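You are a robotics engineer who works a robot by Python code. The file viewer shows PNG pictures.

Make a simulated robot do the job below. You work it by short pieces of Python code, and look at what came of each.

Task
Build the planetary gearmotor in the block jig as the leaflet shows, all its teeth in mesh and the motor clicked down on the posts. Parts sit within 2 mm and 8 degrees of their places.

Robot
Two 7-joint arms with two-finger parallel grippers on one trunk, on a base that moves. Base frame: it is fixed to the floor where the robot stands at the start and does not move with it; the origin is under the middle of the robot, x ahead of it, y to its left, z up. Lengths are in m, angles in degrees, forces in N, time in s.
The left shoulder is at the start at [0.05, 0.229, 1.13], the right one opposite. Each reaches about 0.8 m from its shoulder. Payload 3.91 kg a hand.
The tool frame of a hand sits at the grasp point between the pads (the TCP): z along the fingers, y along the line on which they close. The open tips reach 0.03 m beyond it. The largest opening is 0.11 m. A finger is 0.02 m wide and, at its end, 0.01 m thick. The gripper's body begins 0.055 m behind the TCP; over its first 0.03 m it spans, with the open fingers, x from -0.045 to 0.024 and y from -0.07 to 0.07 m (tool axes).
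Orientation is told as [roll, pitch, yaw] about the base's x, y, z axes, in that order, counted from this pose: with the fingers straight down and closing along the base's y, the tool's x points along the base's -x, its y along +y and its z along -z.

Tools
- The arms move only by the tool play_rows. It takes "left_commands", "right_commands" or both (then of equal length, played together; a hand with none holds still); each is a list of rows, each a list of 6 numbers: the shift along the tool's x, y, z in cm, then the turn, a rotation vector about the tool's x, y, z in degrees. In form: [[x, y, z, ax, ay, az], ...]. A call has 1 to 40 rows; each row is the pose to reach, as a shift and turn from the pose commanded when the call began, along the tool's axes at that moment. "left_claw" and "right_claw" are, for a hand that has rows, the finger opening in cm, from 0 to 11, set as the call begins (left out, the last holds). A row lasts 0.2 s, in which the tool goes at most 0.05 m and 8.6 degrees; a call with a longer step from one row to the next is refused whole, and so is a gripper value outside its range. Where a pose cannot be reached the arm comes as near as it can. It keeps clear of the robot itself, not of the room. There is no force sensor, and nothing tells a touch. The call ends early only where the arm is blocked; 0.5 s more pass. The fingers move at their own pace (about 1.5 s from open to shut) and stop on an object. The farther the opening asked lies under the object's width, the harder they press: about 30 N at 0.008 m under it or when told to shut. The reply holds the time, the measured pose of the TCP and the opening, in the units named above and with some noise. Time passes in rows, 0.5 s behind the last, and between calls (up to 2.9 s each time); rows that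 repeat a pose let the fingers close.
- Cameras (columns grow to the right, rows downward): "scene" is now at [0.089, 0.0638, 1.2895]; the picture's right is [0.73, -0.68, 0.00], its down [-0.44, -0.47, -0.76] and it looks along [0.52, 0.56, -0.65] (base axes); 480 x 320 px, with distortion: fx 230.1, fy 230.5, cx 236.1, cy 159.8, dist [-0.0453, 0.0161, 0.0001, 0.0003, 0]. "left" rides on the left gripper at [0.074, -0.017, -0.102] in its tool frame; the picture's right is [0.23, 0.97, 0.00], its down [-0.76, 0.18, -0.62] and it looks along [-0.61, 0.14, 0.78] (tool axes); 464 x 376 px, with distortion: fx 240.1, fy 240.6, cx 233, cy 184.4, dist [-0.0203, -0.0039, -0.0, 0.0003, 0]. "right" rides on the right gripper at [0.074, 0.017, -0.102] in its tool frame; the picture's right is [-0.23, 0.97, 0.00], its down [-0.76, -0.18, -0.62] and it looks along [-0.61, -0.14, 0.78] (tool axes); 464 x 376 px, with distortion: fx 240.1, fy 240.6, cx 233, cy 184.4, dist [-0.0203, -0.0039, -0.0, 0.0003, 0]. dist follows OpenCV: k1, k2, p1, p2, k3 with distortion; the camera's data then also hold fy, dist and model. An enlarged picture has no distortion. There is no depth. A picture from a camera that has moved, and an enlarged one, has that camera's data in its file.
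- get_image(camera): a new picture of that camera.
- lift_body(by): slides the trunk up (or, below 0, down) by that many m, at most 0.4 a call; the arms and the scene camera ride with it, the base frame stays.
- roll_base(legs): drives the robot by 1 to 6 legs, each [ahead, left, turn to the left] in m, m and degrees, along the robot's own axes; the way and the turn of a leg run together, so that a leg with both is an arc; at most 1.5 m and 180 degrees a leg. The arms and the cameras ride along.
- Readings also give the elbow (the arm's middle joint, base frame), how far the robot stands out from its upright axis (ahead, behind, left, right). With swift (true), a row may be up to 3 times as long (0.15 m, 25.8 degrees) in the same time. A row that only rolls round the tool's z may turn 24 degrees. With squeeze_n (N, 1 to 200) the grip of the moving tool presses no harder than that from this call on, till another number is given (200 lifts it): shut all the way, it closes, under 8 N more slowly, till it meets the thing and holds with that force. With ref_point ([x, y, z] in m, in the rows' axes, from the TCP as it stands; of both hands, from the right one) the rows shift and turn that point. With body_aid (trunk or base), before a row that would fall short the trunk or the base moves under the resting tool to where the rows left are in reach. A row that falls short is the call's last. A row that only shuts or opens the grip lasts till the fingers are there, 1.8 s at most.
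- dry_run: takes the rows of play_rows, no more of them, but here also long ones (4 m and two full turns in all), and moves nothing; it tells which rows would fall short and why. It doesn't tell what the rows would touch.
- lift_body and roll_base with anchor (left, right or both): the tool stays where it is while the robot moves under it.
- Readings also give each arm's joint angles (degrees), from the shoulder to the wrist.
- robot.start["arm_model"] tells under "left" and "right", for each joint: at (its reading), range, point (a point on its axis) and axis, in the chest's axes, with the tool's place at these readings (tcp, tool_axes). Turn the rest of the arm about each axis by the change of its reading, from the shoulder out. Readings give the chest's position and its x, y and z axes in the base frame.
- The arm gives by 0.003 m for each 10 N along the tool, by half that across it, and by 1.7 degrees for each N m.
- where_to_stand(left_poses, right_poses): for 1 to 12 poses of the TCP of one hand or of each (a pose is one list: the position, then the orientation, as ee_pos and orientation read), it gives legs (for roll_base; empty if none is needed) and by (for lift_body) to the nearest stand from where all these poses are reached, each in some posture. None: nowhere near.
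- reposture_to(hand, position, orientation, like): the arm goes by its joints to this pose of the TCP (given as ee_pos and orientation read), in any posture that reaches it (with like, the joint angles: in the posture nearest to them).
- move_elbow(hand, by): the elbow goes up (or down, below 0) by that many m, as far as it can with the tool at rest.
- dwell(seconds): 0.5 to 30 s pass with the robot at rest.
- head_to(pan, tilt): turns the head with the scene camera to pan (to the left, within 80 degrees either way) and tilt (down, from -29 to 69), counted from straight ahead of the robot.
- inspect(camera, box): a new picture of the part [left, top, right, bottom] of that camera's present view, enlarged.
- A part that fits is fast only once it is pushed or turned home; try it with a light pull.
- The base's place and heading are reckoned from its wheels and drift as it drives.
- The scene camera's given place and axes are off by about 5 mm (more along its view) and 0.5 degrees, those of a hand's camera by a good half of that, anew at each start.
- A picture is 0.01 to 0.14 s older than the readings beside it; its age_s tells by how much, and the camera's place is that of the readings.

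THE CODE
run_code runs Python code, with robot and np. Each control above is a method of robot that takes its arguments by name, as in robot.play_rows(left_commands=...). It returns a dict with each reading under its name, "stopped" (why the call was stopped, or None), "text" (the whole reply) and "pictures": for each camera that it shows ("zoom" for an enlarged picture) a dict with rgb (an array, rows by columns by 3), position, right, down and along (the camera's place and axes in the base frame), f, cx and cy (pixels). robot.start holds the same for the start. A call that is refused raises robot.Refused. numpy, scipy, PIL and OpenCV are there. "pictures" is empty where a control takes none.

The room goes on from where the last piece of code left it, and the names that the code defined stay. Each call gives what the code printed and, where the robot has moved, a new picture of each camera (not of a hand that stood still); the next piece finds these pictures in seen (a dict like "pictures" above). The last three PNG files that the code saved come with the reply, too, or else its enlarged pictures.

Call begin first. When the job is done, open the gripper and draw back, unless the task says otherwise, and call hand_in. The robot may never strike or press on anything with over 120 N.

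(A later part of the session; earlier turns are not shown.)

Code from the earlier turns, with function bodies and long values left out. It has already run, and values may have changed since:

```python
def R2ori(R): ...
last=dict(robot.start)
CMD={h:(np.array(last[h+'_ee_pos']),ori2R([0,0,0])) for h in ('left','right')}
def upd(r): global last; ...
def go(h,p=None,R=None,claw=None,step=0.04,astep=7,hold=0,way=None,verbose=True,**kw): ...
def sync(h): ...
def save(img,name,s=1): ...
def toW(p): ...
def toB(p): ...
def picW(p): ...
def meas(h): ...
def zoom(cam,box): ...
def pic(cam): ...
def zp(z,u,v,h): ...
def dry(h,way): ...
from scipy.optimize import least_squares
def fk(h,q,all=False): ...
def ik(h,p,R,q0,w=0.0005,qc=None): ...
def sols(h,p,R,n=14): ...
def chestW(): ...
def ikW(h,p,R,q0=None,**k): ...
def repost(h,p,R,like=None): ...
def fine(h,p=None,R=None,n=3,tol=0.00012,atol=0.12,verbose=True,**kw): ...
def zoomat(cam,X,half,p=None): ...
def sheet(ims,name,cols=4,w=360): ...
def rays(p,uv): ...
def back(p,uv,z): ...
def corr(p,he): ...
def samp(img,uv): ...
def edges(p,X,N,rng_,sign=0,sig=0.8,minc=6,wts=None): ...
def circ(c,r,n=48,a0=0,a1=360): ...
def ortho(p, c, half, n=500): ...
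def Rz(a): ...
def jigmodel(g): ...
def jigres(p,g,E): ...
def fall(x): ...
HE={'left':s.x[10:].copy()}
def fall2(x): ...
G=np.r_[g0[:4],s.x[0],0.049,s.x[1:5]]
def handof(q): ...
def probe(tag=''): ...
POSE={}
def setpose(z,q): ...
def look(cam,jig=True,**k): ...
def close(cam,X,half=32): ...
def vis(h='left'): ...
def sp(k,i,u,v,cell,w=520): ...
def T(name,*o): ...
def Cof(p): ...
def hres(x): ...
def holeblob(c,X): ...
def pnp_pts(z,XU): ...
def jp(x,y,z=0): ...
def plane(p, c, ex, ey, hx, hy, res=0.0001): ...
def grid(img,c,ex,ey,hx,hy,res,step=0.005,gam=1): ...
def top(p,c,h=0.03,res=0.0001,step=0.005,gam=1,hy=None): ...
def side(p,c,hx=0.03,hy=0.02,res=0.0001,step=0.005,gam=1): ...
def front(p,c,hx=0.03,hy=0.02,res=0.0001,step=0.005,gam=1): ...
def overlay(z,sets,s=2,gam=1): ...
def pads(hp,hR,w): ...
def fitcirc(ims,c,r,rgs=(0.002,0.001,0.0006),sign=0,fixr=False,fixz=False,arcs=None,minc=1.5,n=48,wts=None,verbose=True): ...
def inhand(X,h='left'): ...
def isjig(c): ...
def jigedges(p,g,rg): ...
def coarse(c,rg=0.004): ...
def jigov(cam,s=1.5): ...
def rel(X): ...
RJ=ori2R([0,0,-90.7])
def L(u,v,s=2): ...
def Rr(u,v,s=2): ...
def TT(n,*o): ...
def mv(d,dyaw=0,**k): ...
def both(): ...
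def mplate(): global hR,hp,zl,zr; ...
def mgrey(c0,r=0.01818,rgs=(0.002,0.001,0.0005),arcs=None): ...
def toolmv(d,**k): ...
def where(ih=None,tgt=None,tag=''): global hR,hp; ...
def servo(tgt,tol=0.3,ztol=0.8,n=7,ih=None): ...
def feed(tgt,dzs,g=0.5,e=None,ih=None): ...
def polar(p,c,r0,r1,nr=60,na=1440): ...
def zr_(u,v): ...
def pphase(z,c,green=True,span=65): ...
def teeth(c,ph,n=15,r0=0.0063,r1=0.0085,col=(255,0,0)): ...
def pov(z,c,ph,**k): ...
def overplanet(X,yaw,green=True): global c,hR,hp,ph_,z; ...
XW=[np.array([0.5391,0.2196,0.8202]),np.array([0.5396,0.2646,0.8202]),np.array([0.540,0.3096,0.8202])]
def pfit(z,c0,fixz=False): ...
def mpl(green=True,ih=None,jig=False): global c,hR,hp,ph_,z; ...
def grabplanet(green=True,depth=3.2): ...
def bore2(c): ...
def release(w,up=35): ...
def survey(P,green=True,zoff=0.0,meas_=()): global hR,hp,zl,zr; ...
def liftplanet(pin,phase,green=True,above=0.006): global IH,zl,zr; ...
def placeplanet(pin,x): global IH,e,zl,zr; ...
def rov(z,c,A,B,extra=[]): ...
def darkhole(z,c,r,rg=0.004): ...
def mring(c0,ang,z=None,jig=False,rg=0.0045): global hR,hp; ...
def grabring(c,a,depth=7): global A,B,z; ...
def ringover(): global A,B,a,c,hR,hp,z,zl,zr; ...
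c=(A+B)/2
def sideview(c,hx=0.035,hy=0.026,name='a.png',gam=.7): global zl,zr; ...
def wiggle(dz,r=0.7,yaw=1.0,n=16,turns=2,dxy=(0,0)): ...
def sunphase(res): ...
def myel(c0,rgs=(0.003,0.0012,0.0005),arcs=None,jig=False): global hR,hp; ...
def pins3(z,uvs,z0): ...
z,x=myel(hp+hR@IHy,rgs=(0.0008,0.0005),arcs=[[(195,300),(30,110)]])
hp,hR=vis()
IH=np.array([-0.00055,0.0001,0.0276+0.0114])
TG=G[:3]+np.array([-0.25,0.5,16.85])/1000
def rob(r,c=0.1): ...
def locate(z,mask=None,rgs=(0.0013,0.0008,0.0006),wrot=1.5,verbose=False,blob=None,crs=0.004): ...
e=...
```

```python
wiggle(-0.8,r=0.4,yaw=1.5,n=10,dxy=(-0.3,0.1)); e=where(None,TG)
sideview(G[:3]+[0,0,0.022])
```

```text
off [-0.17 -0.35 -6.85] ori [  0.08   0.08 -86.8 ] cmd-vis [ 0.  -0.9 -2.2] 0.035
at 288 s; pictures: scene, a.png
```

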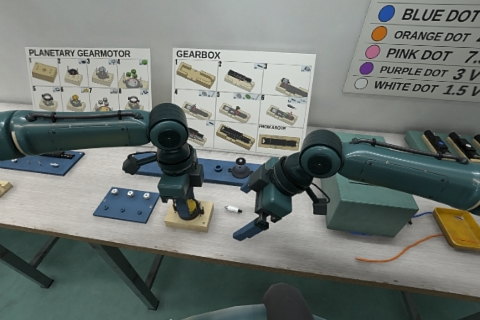

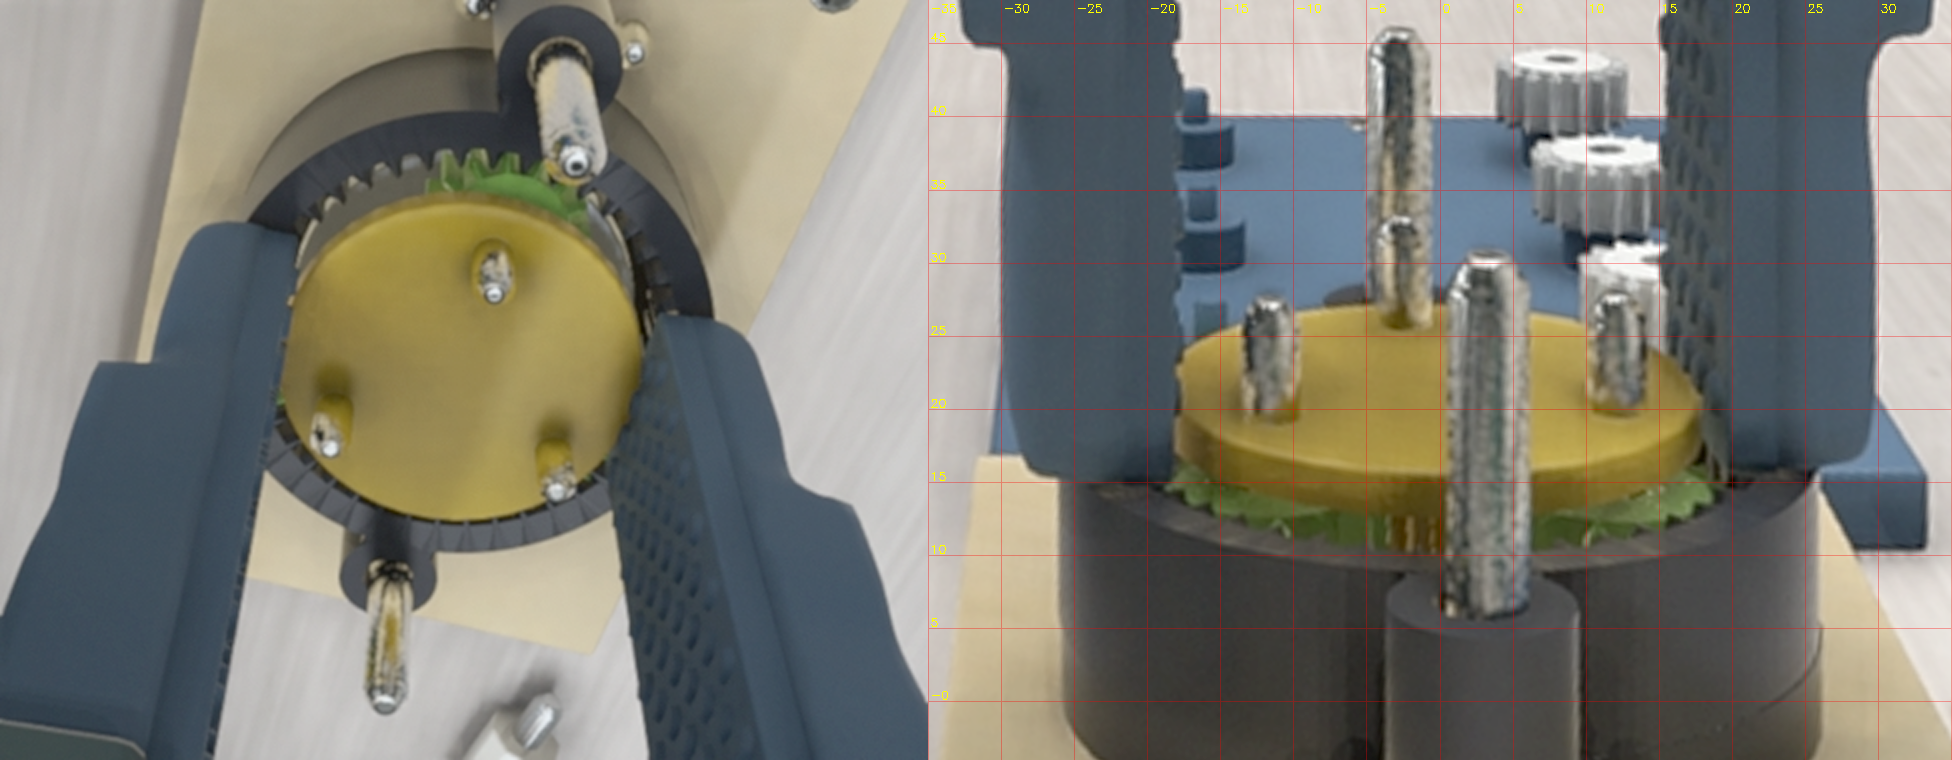

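```python
mv([0,0,1.6]); e=where(None,TG)
release(4.4,40)
go('left',[G[0],G[1]-0.008,0.912],RJ,claw=7,hold=2,verbose=False)
both(); hp,hR=vis(); print(POSE['left']['q'],POSE['right']['q'])
c0=G[:3]+[-0.0003,0.0004,0.0206]
zl=close('left',c0+[0,0,0.006],52); zr=close('right',c0+[0,0,0.005],32)
x=fitcirc([zl,zr],c0,0.0182,rgs=(0.0008,0.0005),arcs=[[(170,370)],[(25,155),(200,340)]],minc=1.0)
xr=fitcirc([zl,zr],G[:3]+[-0.0003,0.0004,0.0177],0.0258,rgs=(0.0008,0.0005),arcs=[[(170,250),(290,370)],[(10,50),(130,170)]],minc=1.0)
sets=[(circ(x[:3],x[3])[0],(255,0,0),True),(circ(xr[:3],xr[3])[0],(0,255,0),True)]
save(np.hstack([overlay(zl,sets,gam=.8),overlay(zr,sets,gam=.8)]),'b.png')
```

```text
off [-0.19 -0.35 -6.84] ori [  0.05   0.08 -86.71] cmd-vis [ 0.1 -0.9 -0.6] 0.033
(0.052, [24, 24, 24, 23, 0, 13, 14]) (0.027, [19, 24, 2, 24, 0, 0, 12])
circ [504.14  95.77 846.26] rel [-0.46  0.38 20.89] r 18.3 res 0.064 61
circ [504.42  95.88 843.27] rel [-0.17  0.49 17.9 ] r 25.92 res 0.02 30
at 292 s; pictures: scene, left, b.png
```

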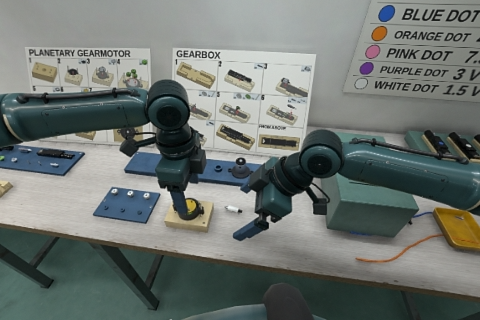

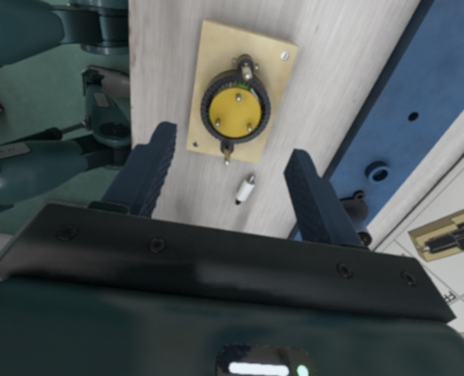

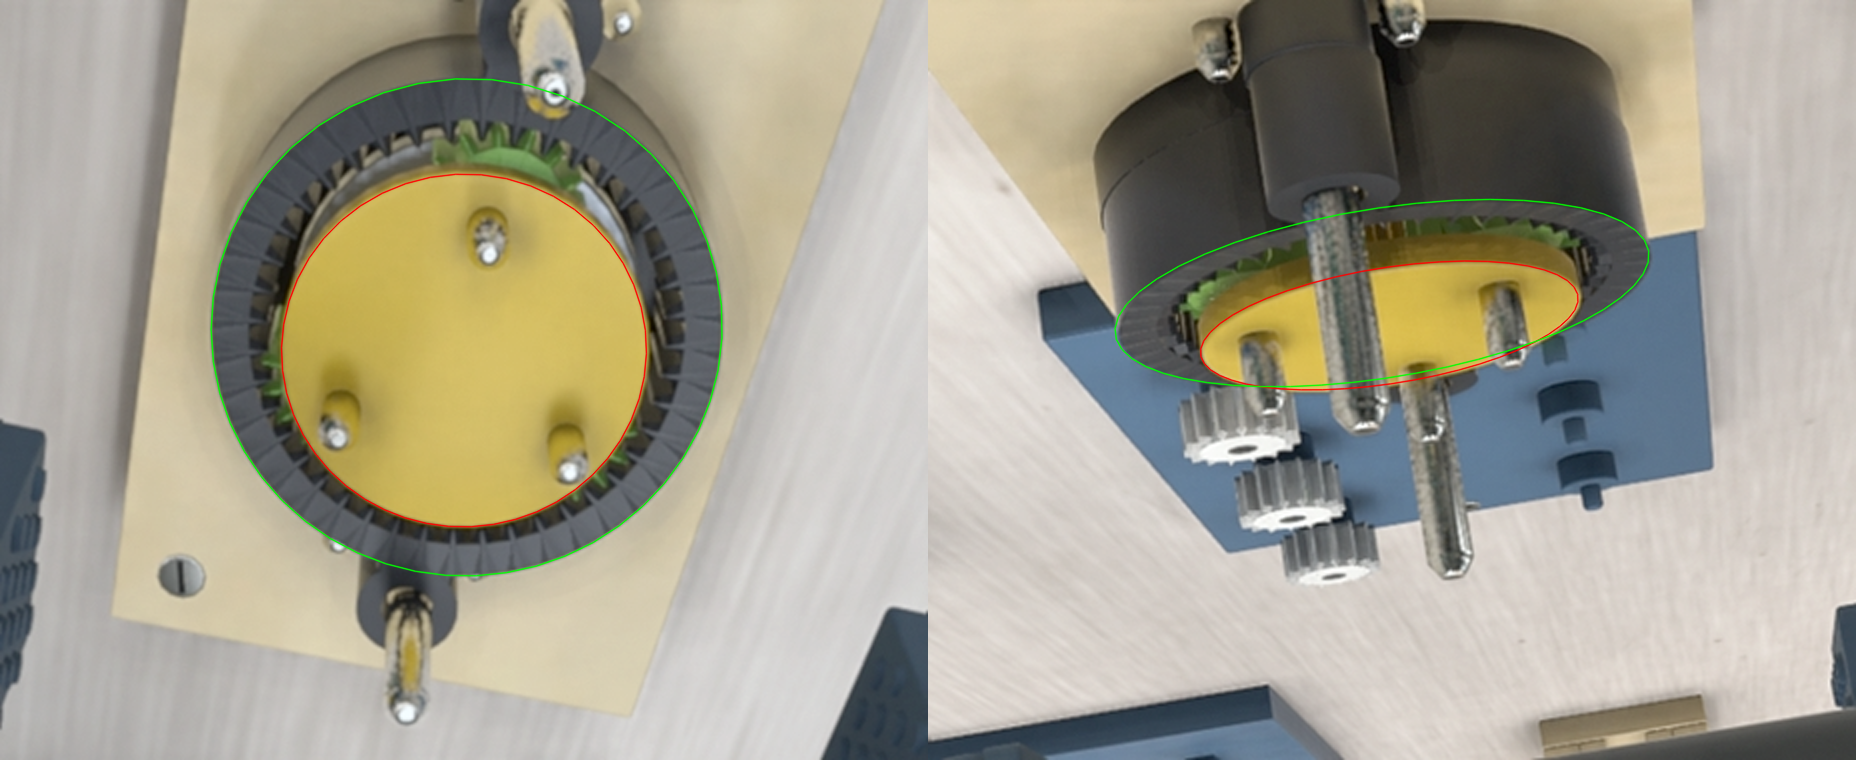

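```python
PINS=np.array([TT('p90',L(489,255),Rr(1431,438)),TT('p210',L(337,437),Rr(1514,363)),TT('p330',L(571,469),Rr(1273,412))])
postA=TT('postA',L(555,92),Rr(1455,574)); postB=TT('postB',L(407,712),Rr(1366,428))
al=np.degrees(np.arctan2(*(postA-postB)[[1,0]])); ph3=np.degrees(np.arctan2(*(PINS-PINS.mean(0))[:,[1,0]].T)); phi=np.mean(ph3%120)
TH=(phi+(al+4.286-phi)*2.8)%24; print(al,ph3,phi,TH,rel(PINS.mean(0)),rel((postA+postB)/2))
overplanet(XW[0],-90,False); i=grabplanet(False)
save(pov(z,c,ph_),'a.png')
```

```text
p90 rel [-1.42 13.92 28.65] hand [21.15 -1.82 60.25] [0.28 0.28]
p210 rel [-11.9   -6.7   28.64] hand [  0.4  -12.05  60.25] [0.18 0.18]
p330 rel [11.37 -5.05 28.68] hand [ 2.34 11.2  60.21] [0.32 0.32]
postA rel [-0.19 31.35 38.84] hand [38.59 -0.81 50.06] [0.3 0.3]
postB rel [  0.08 -30.25  38.93] hand [-22.99   0.22  49.95] [0.17 0.17]
90.24919007635278 [  93.3221 -146.5861  -25.6695] 93.68882108898198 0.0586542536202046 [-0.65  0.73 28.66] [-0.06  0.55 38.89]
planet [0.5393 0.2198 0.8178] in hand [-1.5207  1.2765 39.8123] phase 19.183651672266908
in hand [ 0.99  0.1  29.46] phase 18.9 yaw -94.7
in hand [-0.61 -0.11 26.74] phase 18.8 yaw -94.8
at 297 s; pictures: scene, left, a.png
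```

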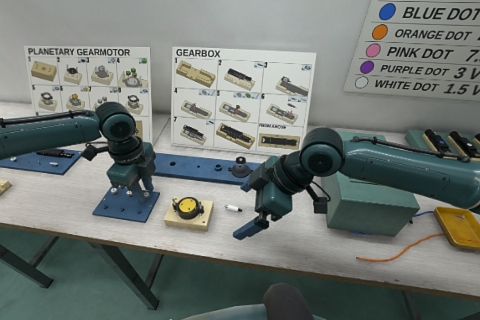

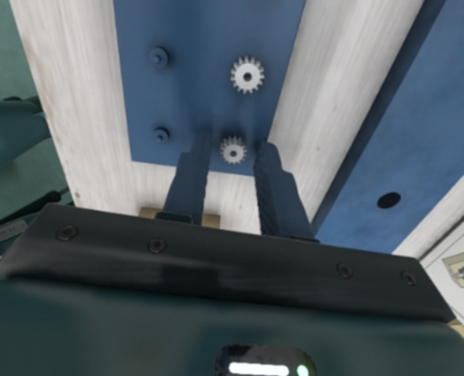

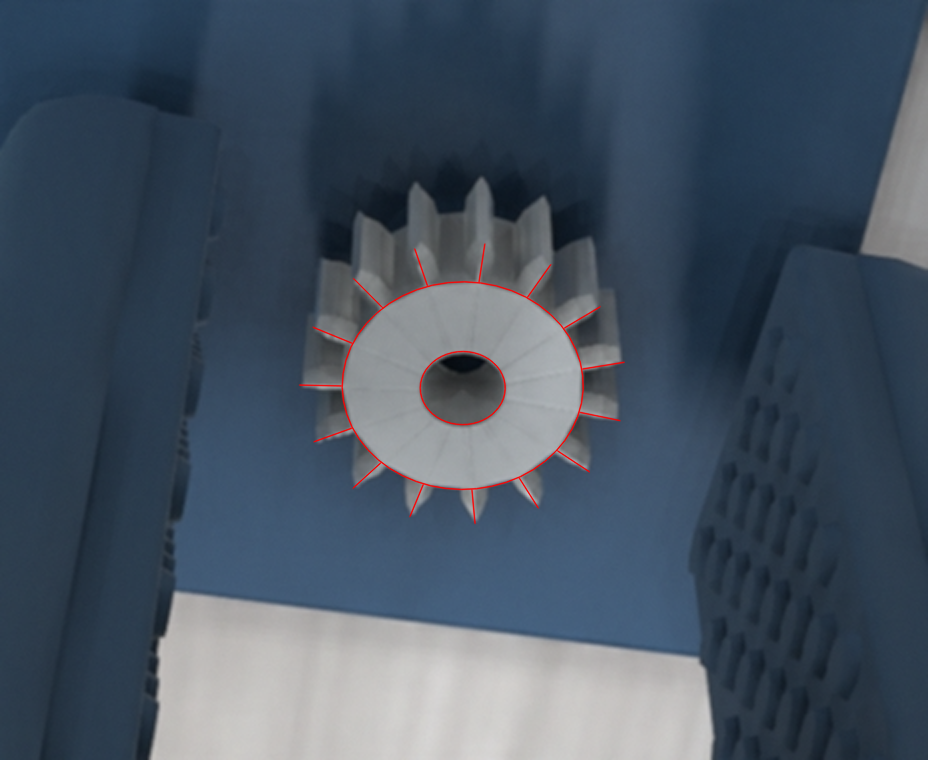

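```python
def liftplanet(pin,phase,green=True,above=0.006):
    global IH,zr,zl,ph_
    go('left',claw=0,squeeze_n=10,hold=3,verbose=False)
    mv([0,0,2],step=0.005)
    IH=mpl(green,np.array([0,0,0.0267])); print('w',last['left_gripper_width']); ph0=ph_-R2ori(hR)[2]
    mv([0,0,13],step=0.005)
    dy=(phase-ph_+12)%24-12; R=Rz(dy)@CMD['left'][1]
    t=pin+[0,0,0.008+above]-R@IH+np.array([0.0001,-0.0008,-0.0005])
    p=CMD['left'][0]
    go('left',way=[([p[0],p[1],0.92],CMD['left'][1]),([t[0],t[1],0.92],R),(t,R)],step=0.02,hold=1,verbose=False)
    look('left'); hp,hR=vis(); c=hp+hR@IH; look('right',wrot=0.3); zl=close('left',c,32); zr=close('right',c,32); ph_=(ph0+R2ori(hR)[2])%24
    x=bore2(c); print('two-view in hand',np.round(inhand(x[:3])*1000,2),'off pin',np.round((x[:3]-pin)*1000,2),'phase',ph_)
    save(np.hstack([pov(zl,x[:3],ph_),overlay(zr,[(circ(x[:3],x[3])[0],(255,0,0),True),(PINS,(0,255,255),None)])]),'a.png')
    return x
x=liftplanet(PINS[2],0.0,False)
```

```text
in hand [-0.24  0.01 26.41] phase 18.8 yaw -94.7
w 0.016
Traceback (most recent call last):
  File "code86", line 16, in <module>
    x=liftplanet(PINS[2],0.0,False)
  File "code86", line 6, in liftplanet
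    IH=mpl(green,np.array([0,0,0.0267])); print('w',last['left_gripper_width']); ph0=ph_-R2ori(hR)[2]
                                                                                               ^^
UnboundLocalError: cannot access local variable 'hR' where it is not associated with a value
at 300 s; pictures: scene, left, 976_zoom.png
```

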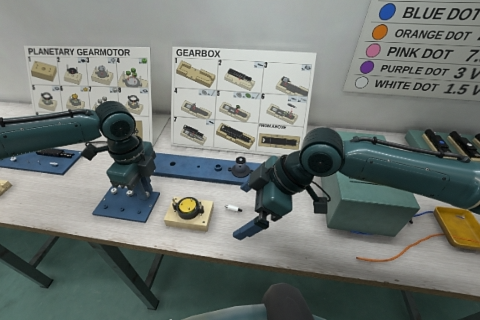

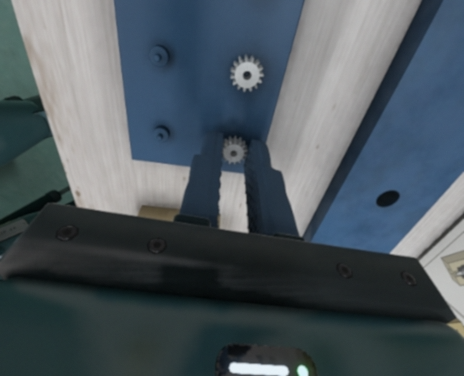

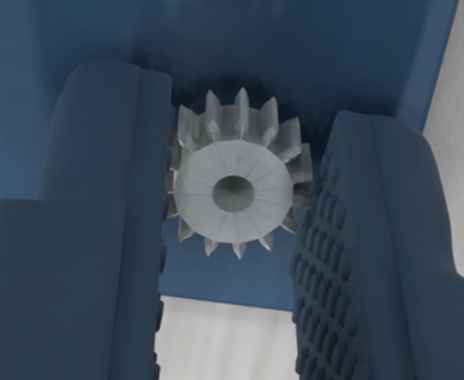

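```python
def liftplanet(pin,phase,green=True,above=0.006,held=False):
    global IH,zr,zl,ph_,hp,hR,c
    if not held:
        go('left',claw=0,squeeze_n=10,hold=3,verbose=False)
        mv([0,0,2],step=0.005)
    IH=mpl(green,np.array([0,0,0.0267])); print('w',last['left_gripper_width']); ph0=ph_-R2ori(hR)[2]
    mv([0,0,13],step=0.005)
    dy=(phase-ph_+12)%24-12; R=Rz(dy)@CMD['left'][1]
    t=pin+[0,0,0.008+above]-R@IH+np.array([0.0001,-0.0008,-0.0005])
    p=CMD['left'][0]
    go('left',way=[([p[0],p[1],0.92],CMD['left'][1]),([t[0],t[1],0.92],R),(t,R)],step=0.02,hold=1,verbose=False)
    look('left'); hp,hR=vis(); c=hp+hR@IH; look('right',wrot=0.3); zl=close('left',c,32); zr=close('right',c,32); ph_=(ph0+R2ori(hR)[2])%24
    x=bore2(c); print('two-view in hand',np.round(inhand(x[:3])*1000,2),'off pin',np.round((x[:3]-pin)*1000,2),'phase',ph_)
    save(np.hstack([pov(zl,x[:3],ph_),overlay(zr,[(circ(x[:3],x[3])[0],(255,0,0),True),(PINS,(0,255,255),None)])]),'a.png')
    return x
x=liftplanet(PINS[2],0.0,False,held=True)
```

```text
in hand [-0.23  0.01 26.41] phase 18.9 yaw -94.7
w 0.016
two-view in hand [-0.55  0.06 26.74] off pin [ 1.28  0.17 14.53] phase 23.75363585582474
at 304 s; pictures: scene, left, a.png
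```

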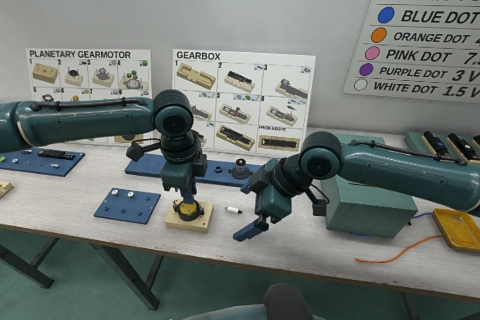

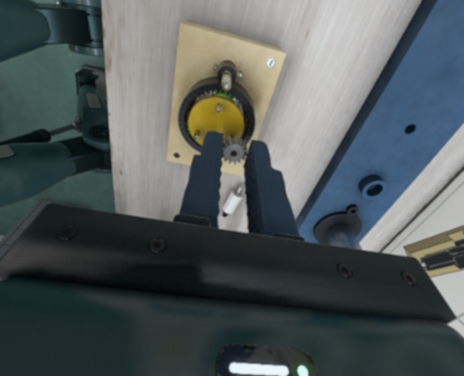

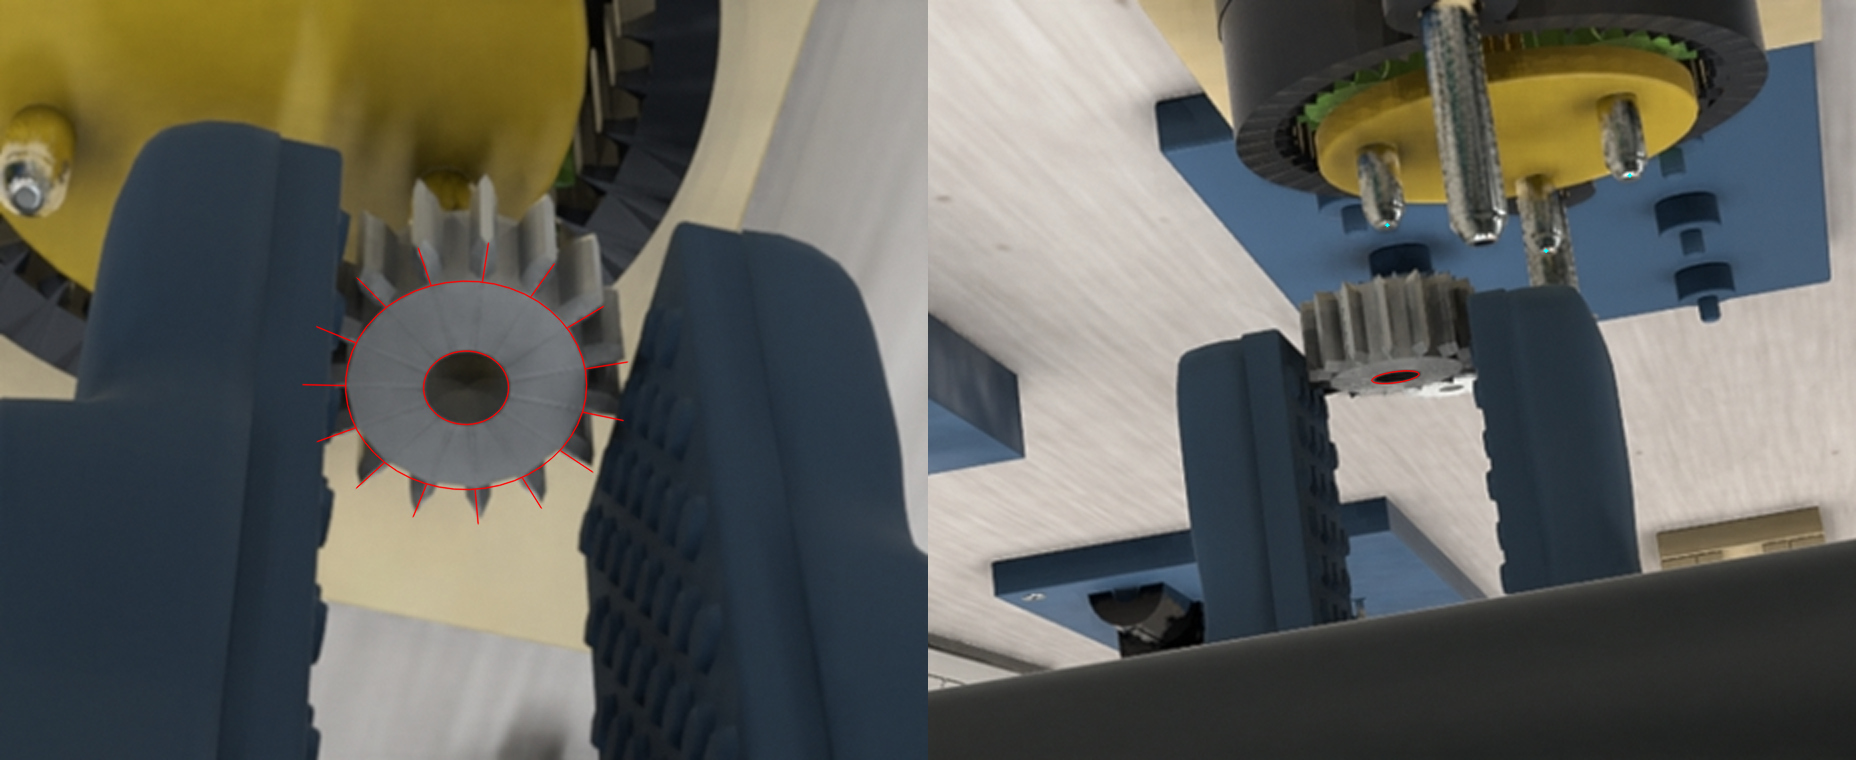

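```python
def placeplanet(pin,x):
    global IH,e,zl,zr
    IH=inhand(x[:3])+[0,0,0.008]
    e=servo(pin+[0,0,0.0012],tol=0.45,ztol=0.8,n=7)
    e=feed(pin,[-e[2]-1.2-1.0],e=e,g=0.3)
    zend=-(IH[2]*1000-30)+1.0
    for k in range(4):
        if e[2]<zend+0.7 or (CMD['left'][0]-hp)[2]<-0.0022: break
        e=feed(pin,[max(-1.3,0.8*(zend-e[2]))],e=e,g=0.5)
    look('right',wrot=0.3); zl=close('left',pin+[0,0,0.004],32); zr=close('right',pin,32)
    save(np.hstack([overlay(zl,[]),overlay(zr,[])]),'b.png')
PINS[:,0]-=0.0001
placeplanet(PINS[2],x)
```

```text
off [1.37 0.2  5.33] ori [ -0.07   0.26 -89.76] cmd-vis [-1.2 -1.2 -1.4] 0.027
 off [-0.6  -0.13  0.42] ori [ -0.03   0.3  -89.72] cmd-vis [-0.5 -0.9 -1.8] 0.041
 off [-0.8   0.62 -0.65] ori [ -0.07   0.19 -89.77] cmd-vis [-0.  -1.7 -0.9] 0.032
 off [-0.63  0.1  -0.09] ori [ -0.14   0.25 -89.75] cmd-vis [ 0.2 -1.4 -1.1] 0.038
 off [-0.56  0.04 -0.03] ori [ -0.12   0.26 -89.75] cmd-vis [ 0.5 -1.4 -1.1] 0.037
 off [-0.56  0.02 -0.03] ori [ -0.13   0.26 -89.76] cmd-vis [ 0.8 -1.4 -1.1] 0.037
 off [ 0.31  0.25 -0.03] ori [ -0.05   0.19 -89.78] cmd-vis [ 0.3 -1.7 -1.1] 0.036
feed off [-0.66 -0.11 -0.69] ori [ -0.05   0.24 -89.74] cmd-vis [ 1.1 -1.4 -1.4] 0.033
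feed off [-0.   -0.45 -2.79] ori [ -0.07   0.29 -89.76] cmd-vis [ 0.8 -1.  -0.6] 0.039
feed off [-0.02 -0.46 -2.85] ori [ -0.06   0.29 -89.77] cmd-vis [ 0.8 -0.7 -1.3] 0.038
feed off [ 1.01 -0.18 -3.9 ] ori [ -0.1    0.18 -89.74] cmd-vis [-0.2 -0.9 -1. ] 0.035
at 309 s; pictures: scene, left, b.png
```

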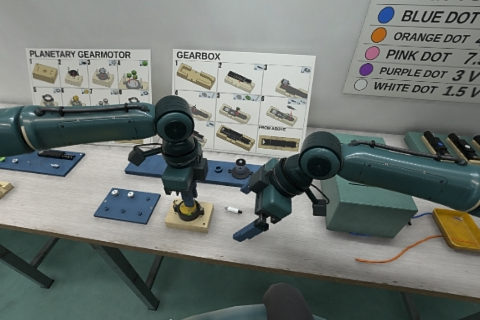

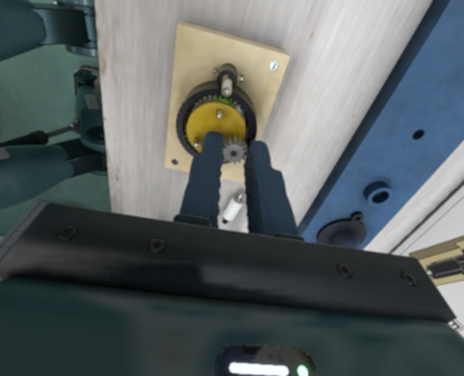

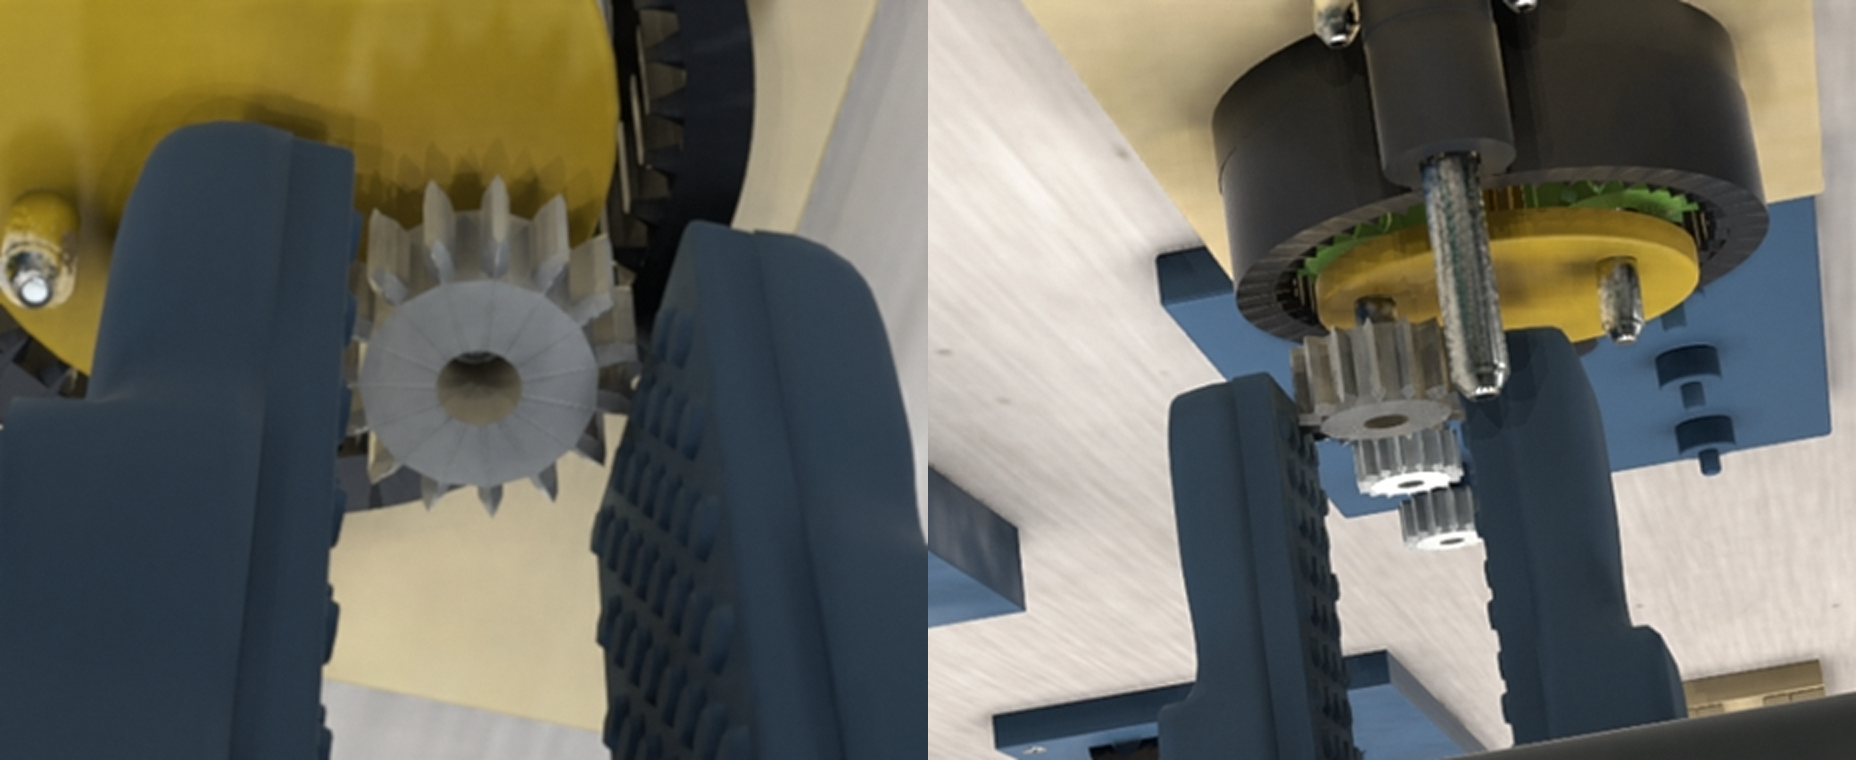

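```python
mv([-0.6,0,0]); e=where(None,PINS[2])
release(2.0,25)
go('left',[G[0],G[1]-0.010,0.912],RJ,claw=7,hold=2,verbose=False)
res=survey(PINS,False,meas_=[2])
```

```text
off [ 0.03 -0.44 -3.86] ori [ -0.02   0.21 -89.75] cmd-vis [ 0.2 -0.6 -1. ] 0.031
2 planet rel [11.55 -5.24 28.68] off pin [ 0.28 -0.19  0.  ] phase 0.2
at 313 s; pictures: scene, left, a.png
```

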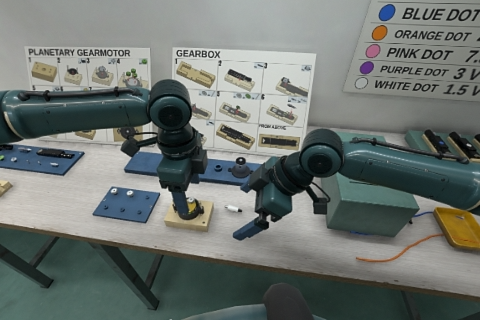

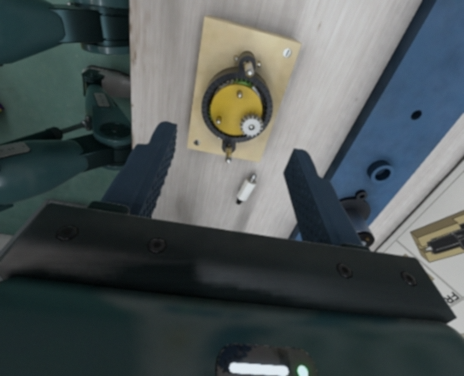

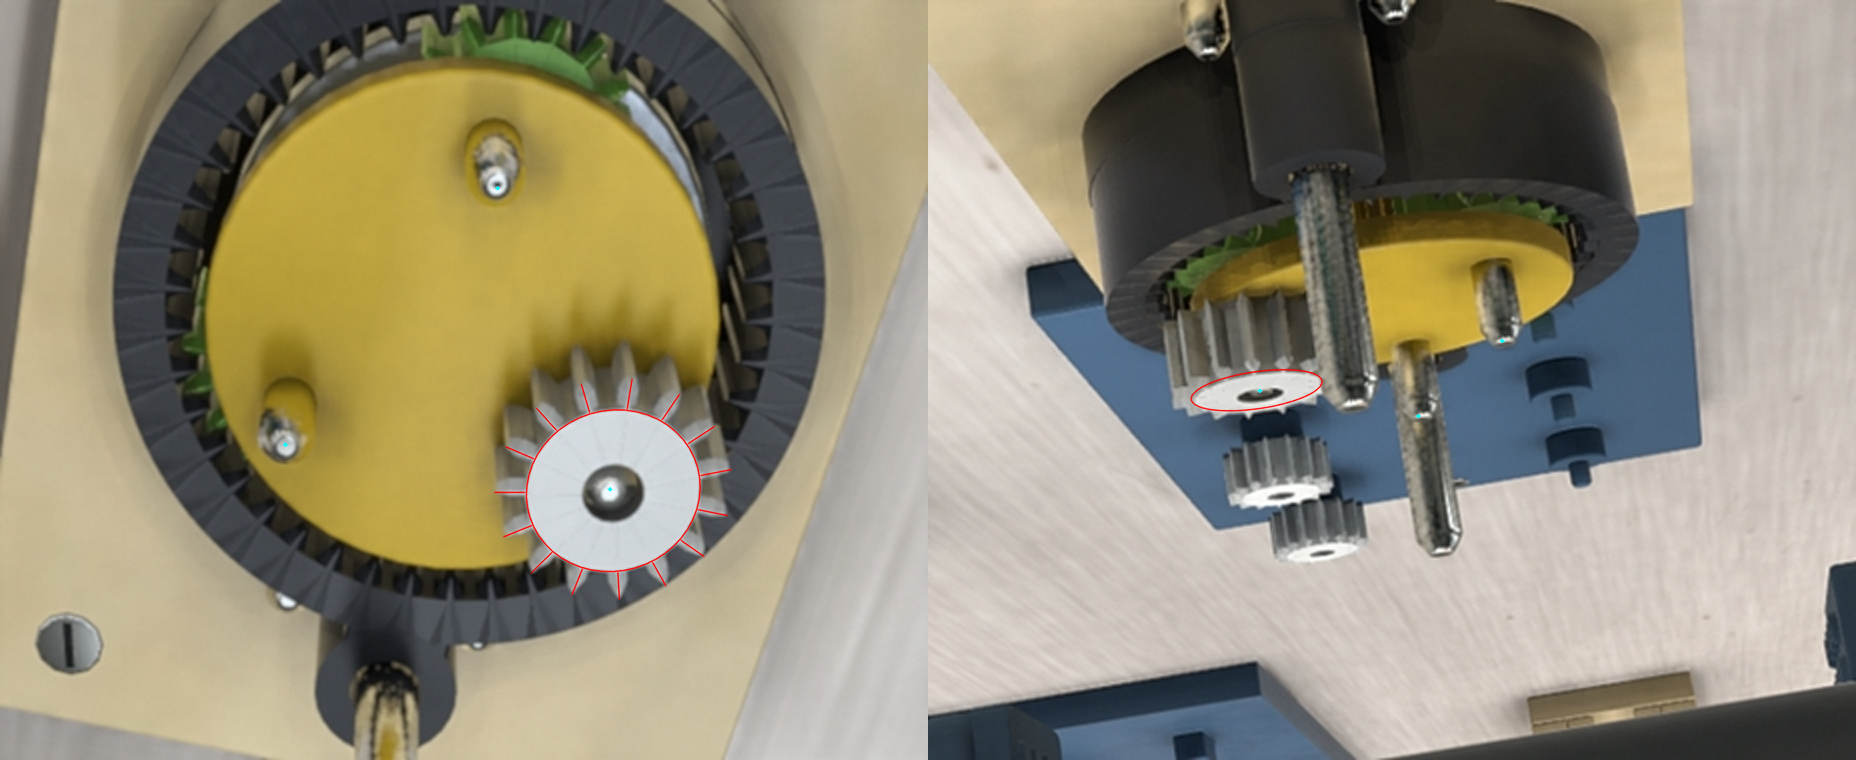

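```python
overplanet(XW[1],-90,False); i=grabplanet(False)
x=liftplanet(PINS[1],0.0,False)
```

```text
planet [0.5402 0.2643 0.8199] in hand [-2.1558  1.3534 36.9329] phase 6.291979516335588
in hand [ 0.54 -0.06 30.87] phase 6.2 yaw -95.4
in hand [ 0.99  0.71 27.52] phase 6.1 yaw -95.5
in hand [-0.1  -0.48 27.4 ] phase 6.1 yaw -95.4
in hand [-0.06 -0.49 27.39] phase 6.1 yaw -95.4
in hand [ 0.08  0.23 27.37] phase 5.9 yaw -95.4
w 0.0159
two-view in hand [-0.12  0.26 27.54] off pin [-0.33  0.06 14.4 ] phase 23.758319496907518
at 327 s; pictures: scene, left, a.png
```

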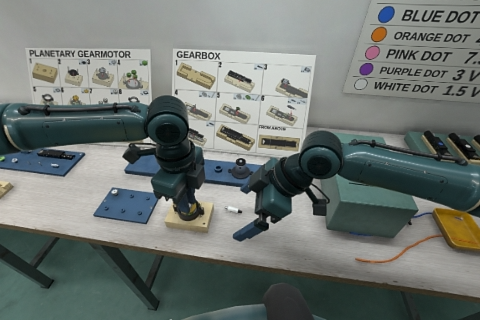

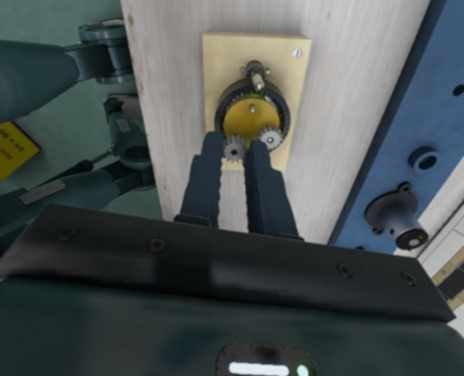

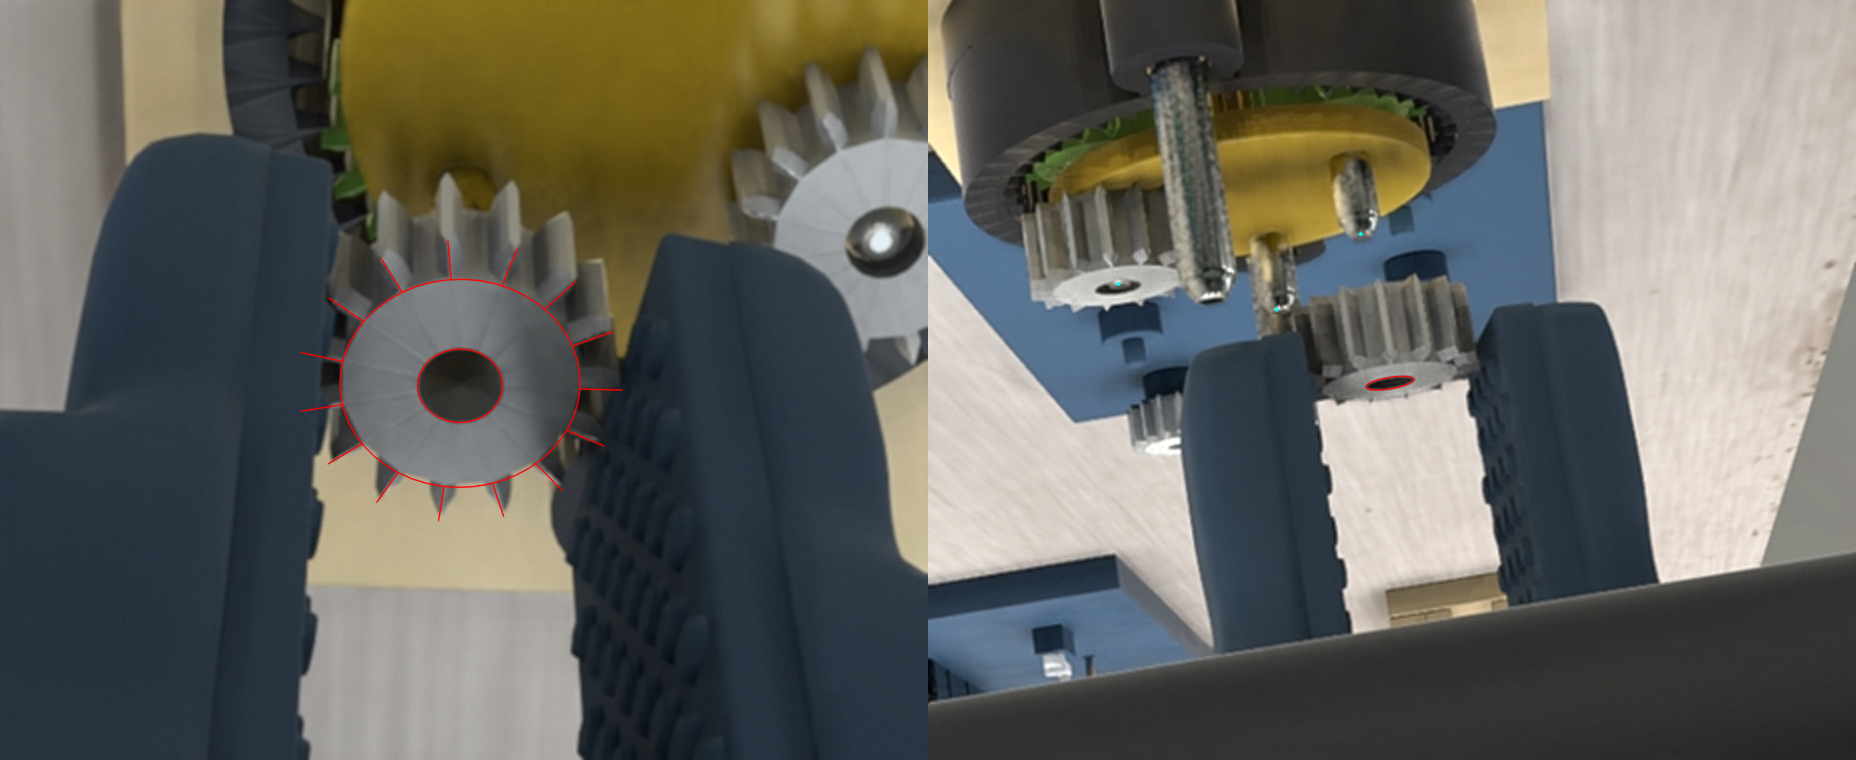

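```python
placeplanet(PINS[1],x)
```

```text
off [-0.34  0.08  5.2 ] ori [  -0.1     0.1  -101.54] cmd-vis [ 0.4 -1.  -1.1] 0.04
 off [-0.13  0.22  0.24] ori [  -0.09    0.1  -101.6 ] cmd-vis [ 0.4 -1.2 -1.3] 0.026
feed off [-0.18  0.16 -1.01] ori [  -0.18    0.07 -101.56] cmd-vis [ 0.4 -1.2 -1.3] 0.032
feed off [-0.01 -0.89 -2.23] ori [  -0.22    0.06 -101.58] cmd-vis [ 0.3 -0.2 -1.4] 0.027
feed off [-0.15 -0.04 -3.15] ori [  -0.14    0.12 -101.56] cmd-vis [ 0.5 -0.6 -1.8] 0.026
feed off [ 0.74  0.18 -4.39] ori [  -0.12    0.14 -101.55] cmd-vis [-0.3 -0.8 -1.6] 0.032
at 330 s; pictures: scene, left, b.png
```

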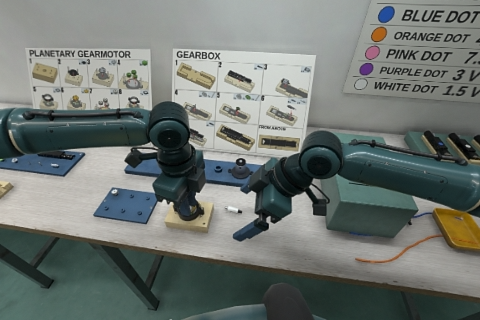

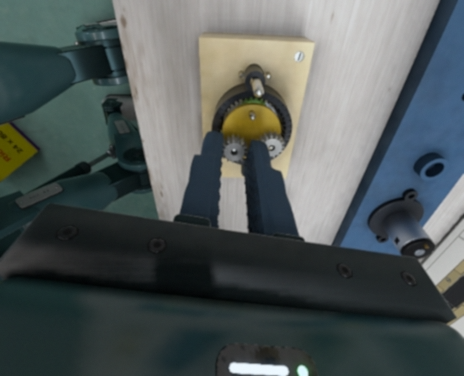

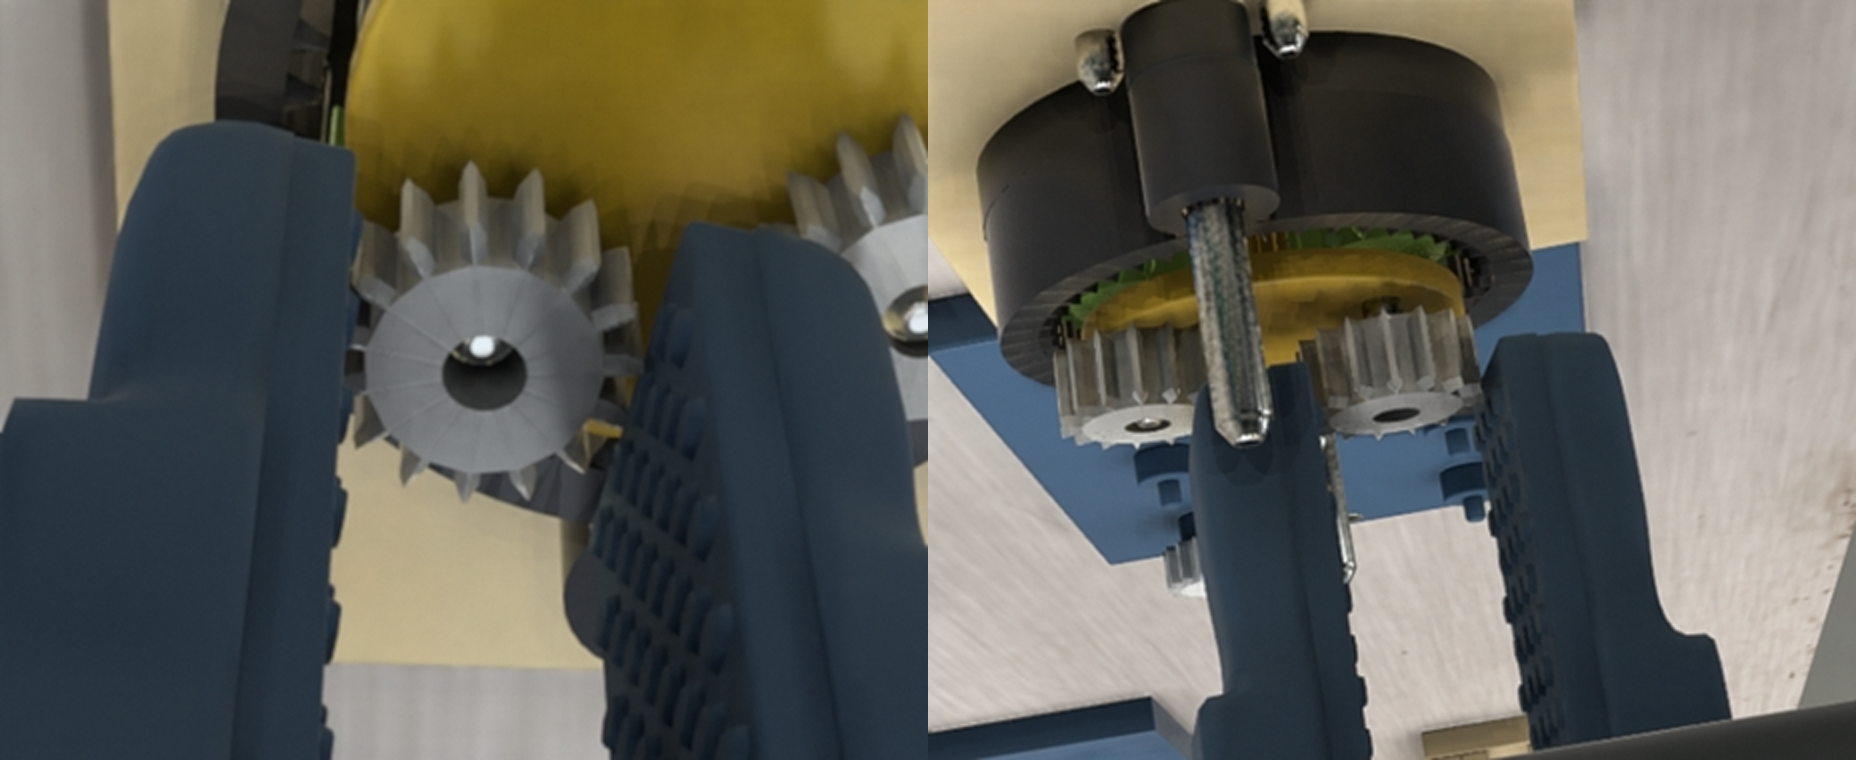

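```python
mv([-0.4,0,0.5]); e=where(None,PINS[1])
release(2.0,25)
go('left',[G[0],G[1]-0.010,0.912],RJ,claw=7,hold=2,verbose=False)
res=survey(PINS,False,meas_=[1,2])
```

```text
off [ 0.73  0.15 -4.31] ori [  -0.13    0.14 -101.56] cmd-vis [-0.7 -0.8 -1.2] 0.03
1 planet rel [-11.98  -7.    28.64] off pin [ 0.02 -0.3   0.  ] phase 0.4
2 planet rel [11.58 -5.   28.68] off pin [0.32 0.05 0.  ] phase 0.4
at 334 s; pictures: scene, left, a.png
```

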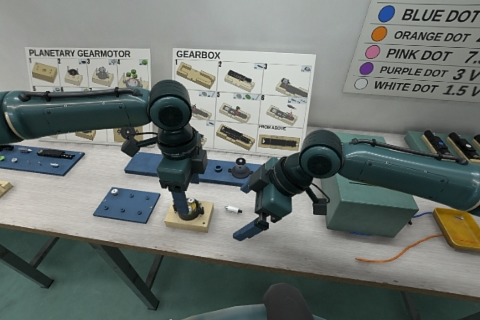

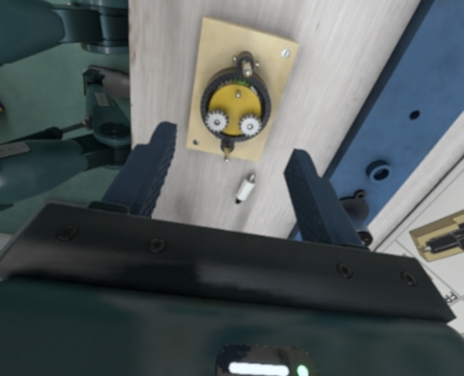

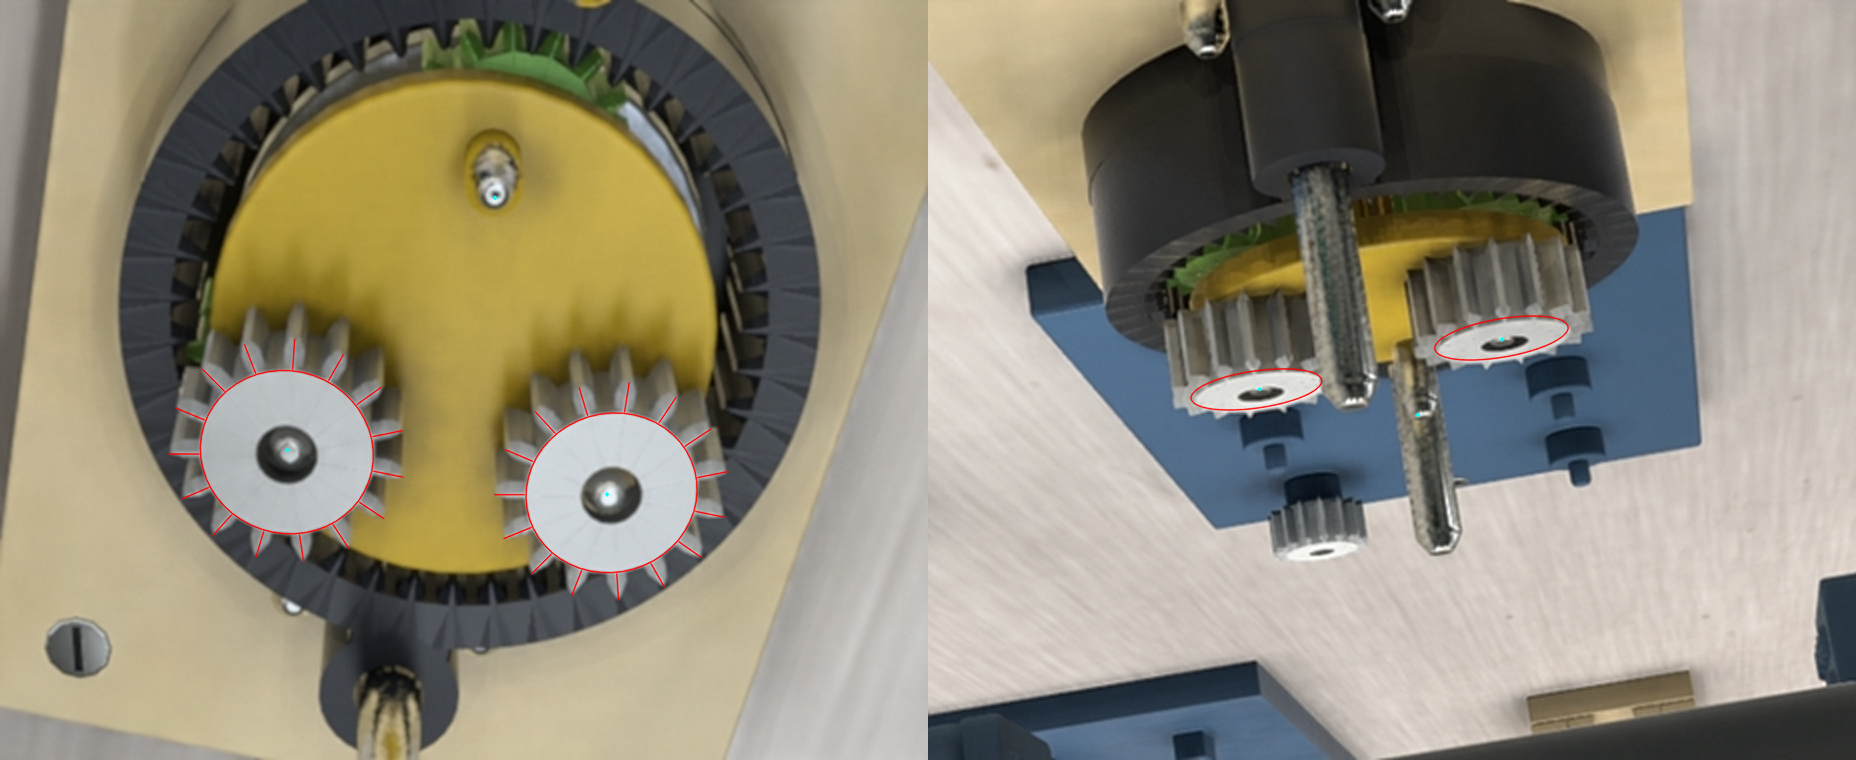

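```python
PINS[0,0]-=0.00025
overplanet(XW[2],-90,False); i=grabplanet(False)
x=liftplanet(PINS[0],0.2,False)
```

```text
planet [0.5422 0.3093 0.8206] in hand [-1.4544  1.6058 38.8785] phase 17.366847640880227
in hand [ 0.59 -0.49 30.45] phase 17.4 yaw -84.6
in hand [ 0.08  0.34 26.74] phase 17.2 yaw -84.7
in hand [ 0.22  0.17 26.33] phase 17.0 yaw -84.7
w 0.0163
two-view in hand [ 0.18  0.11 26.22] off pin [-0.27 -1.8  14.36] phase 0.14479124290417644
at 348 s; pictures: scene, left, a.png
```

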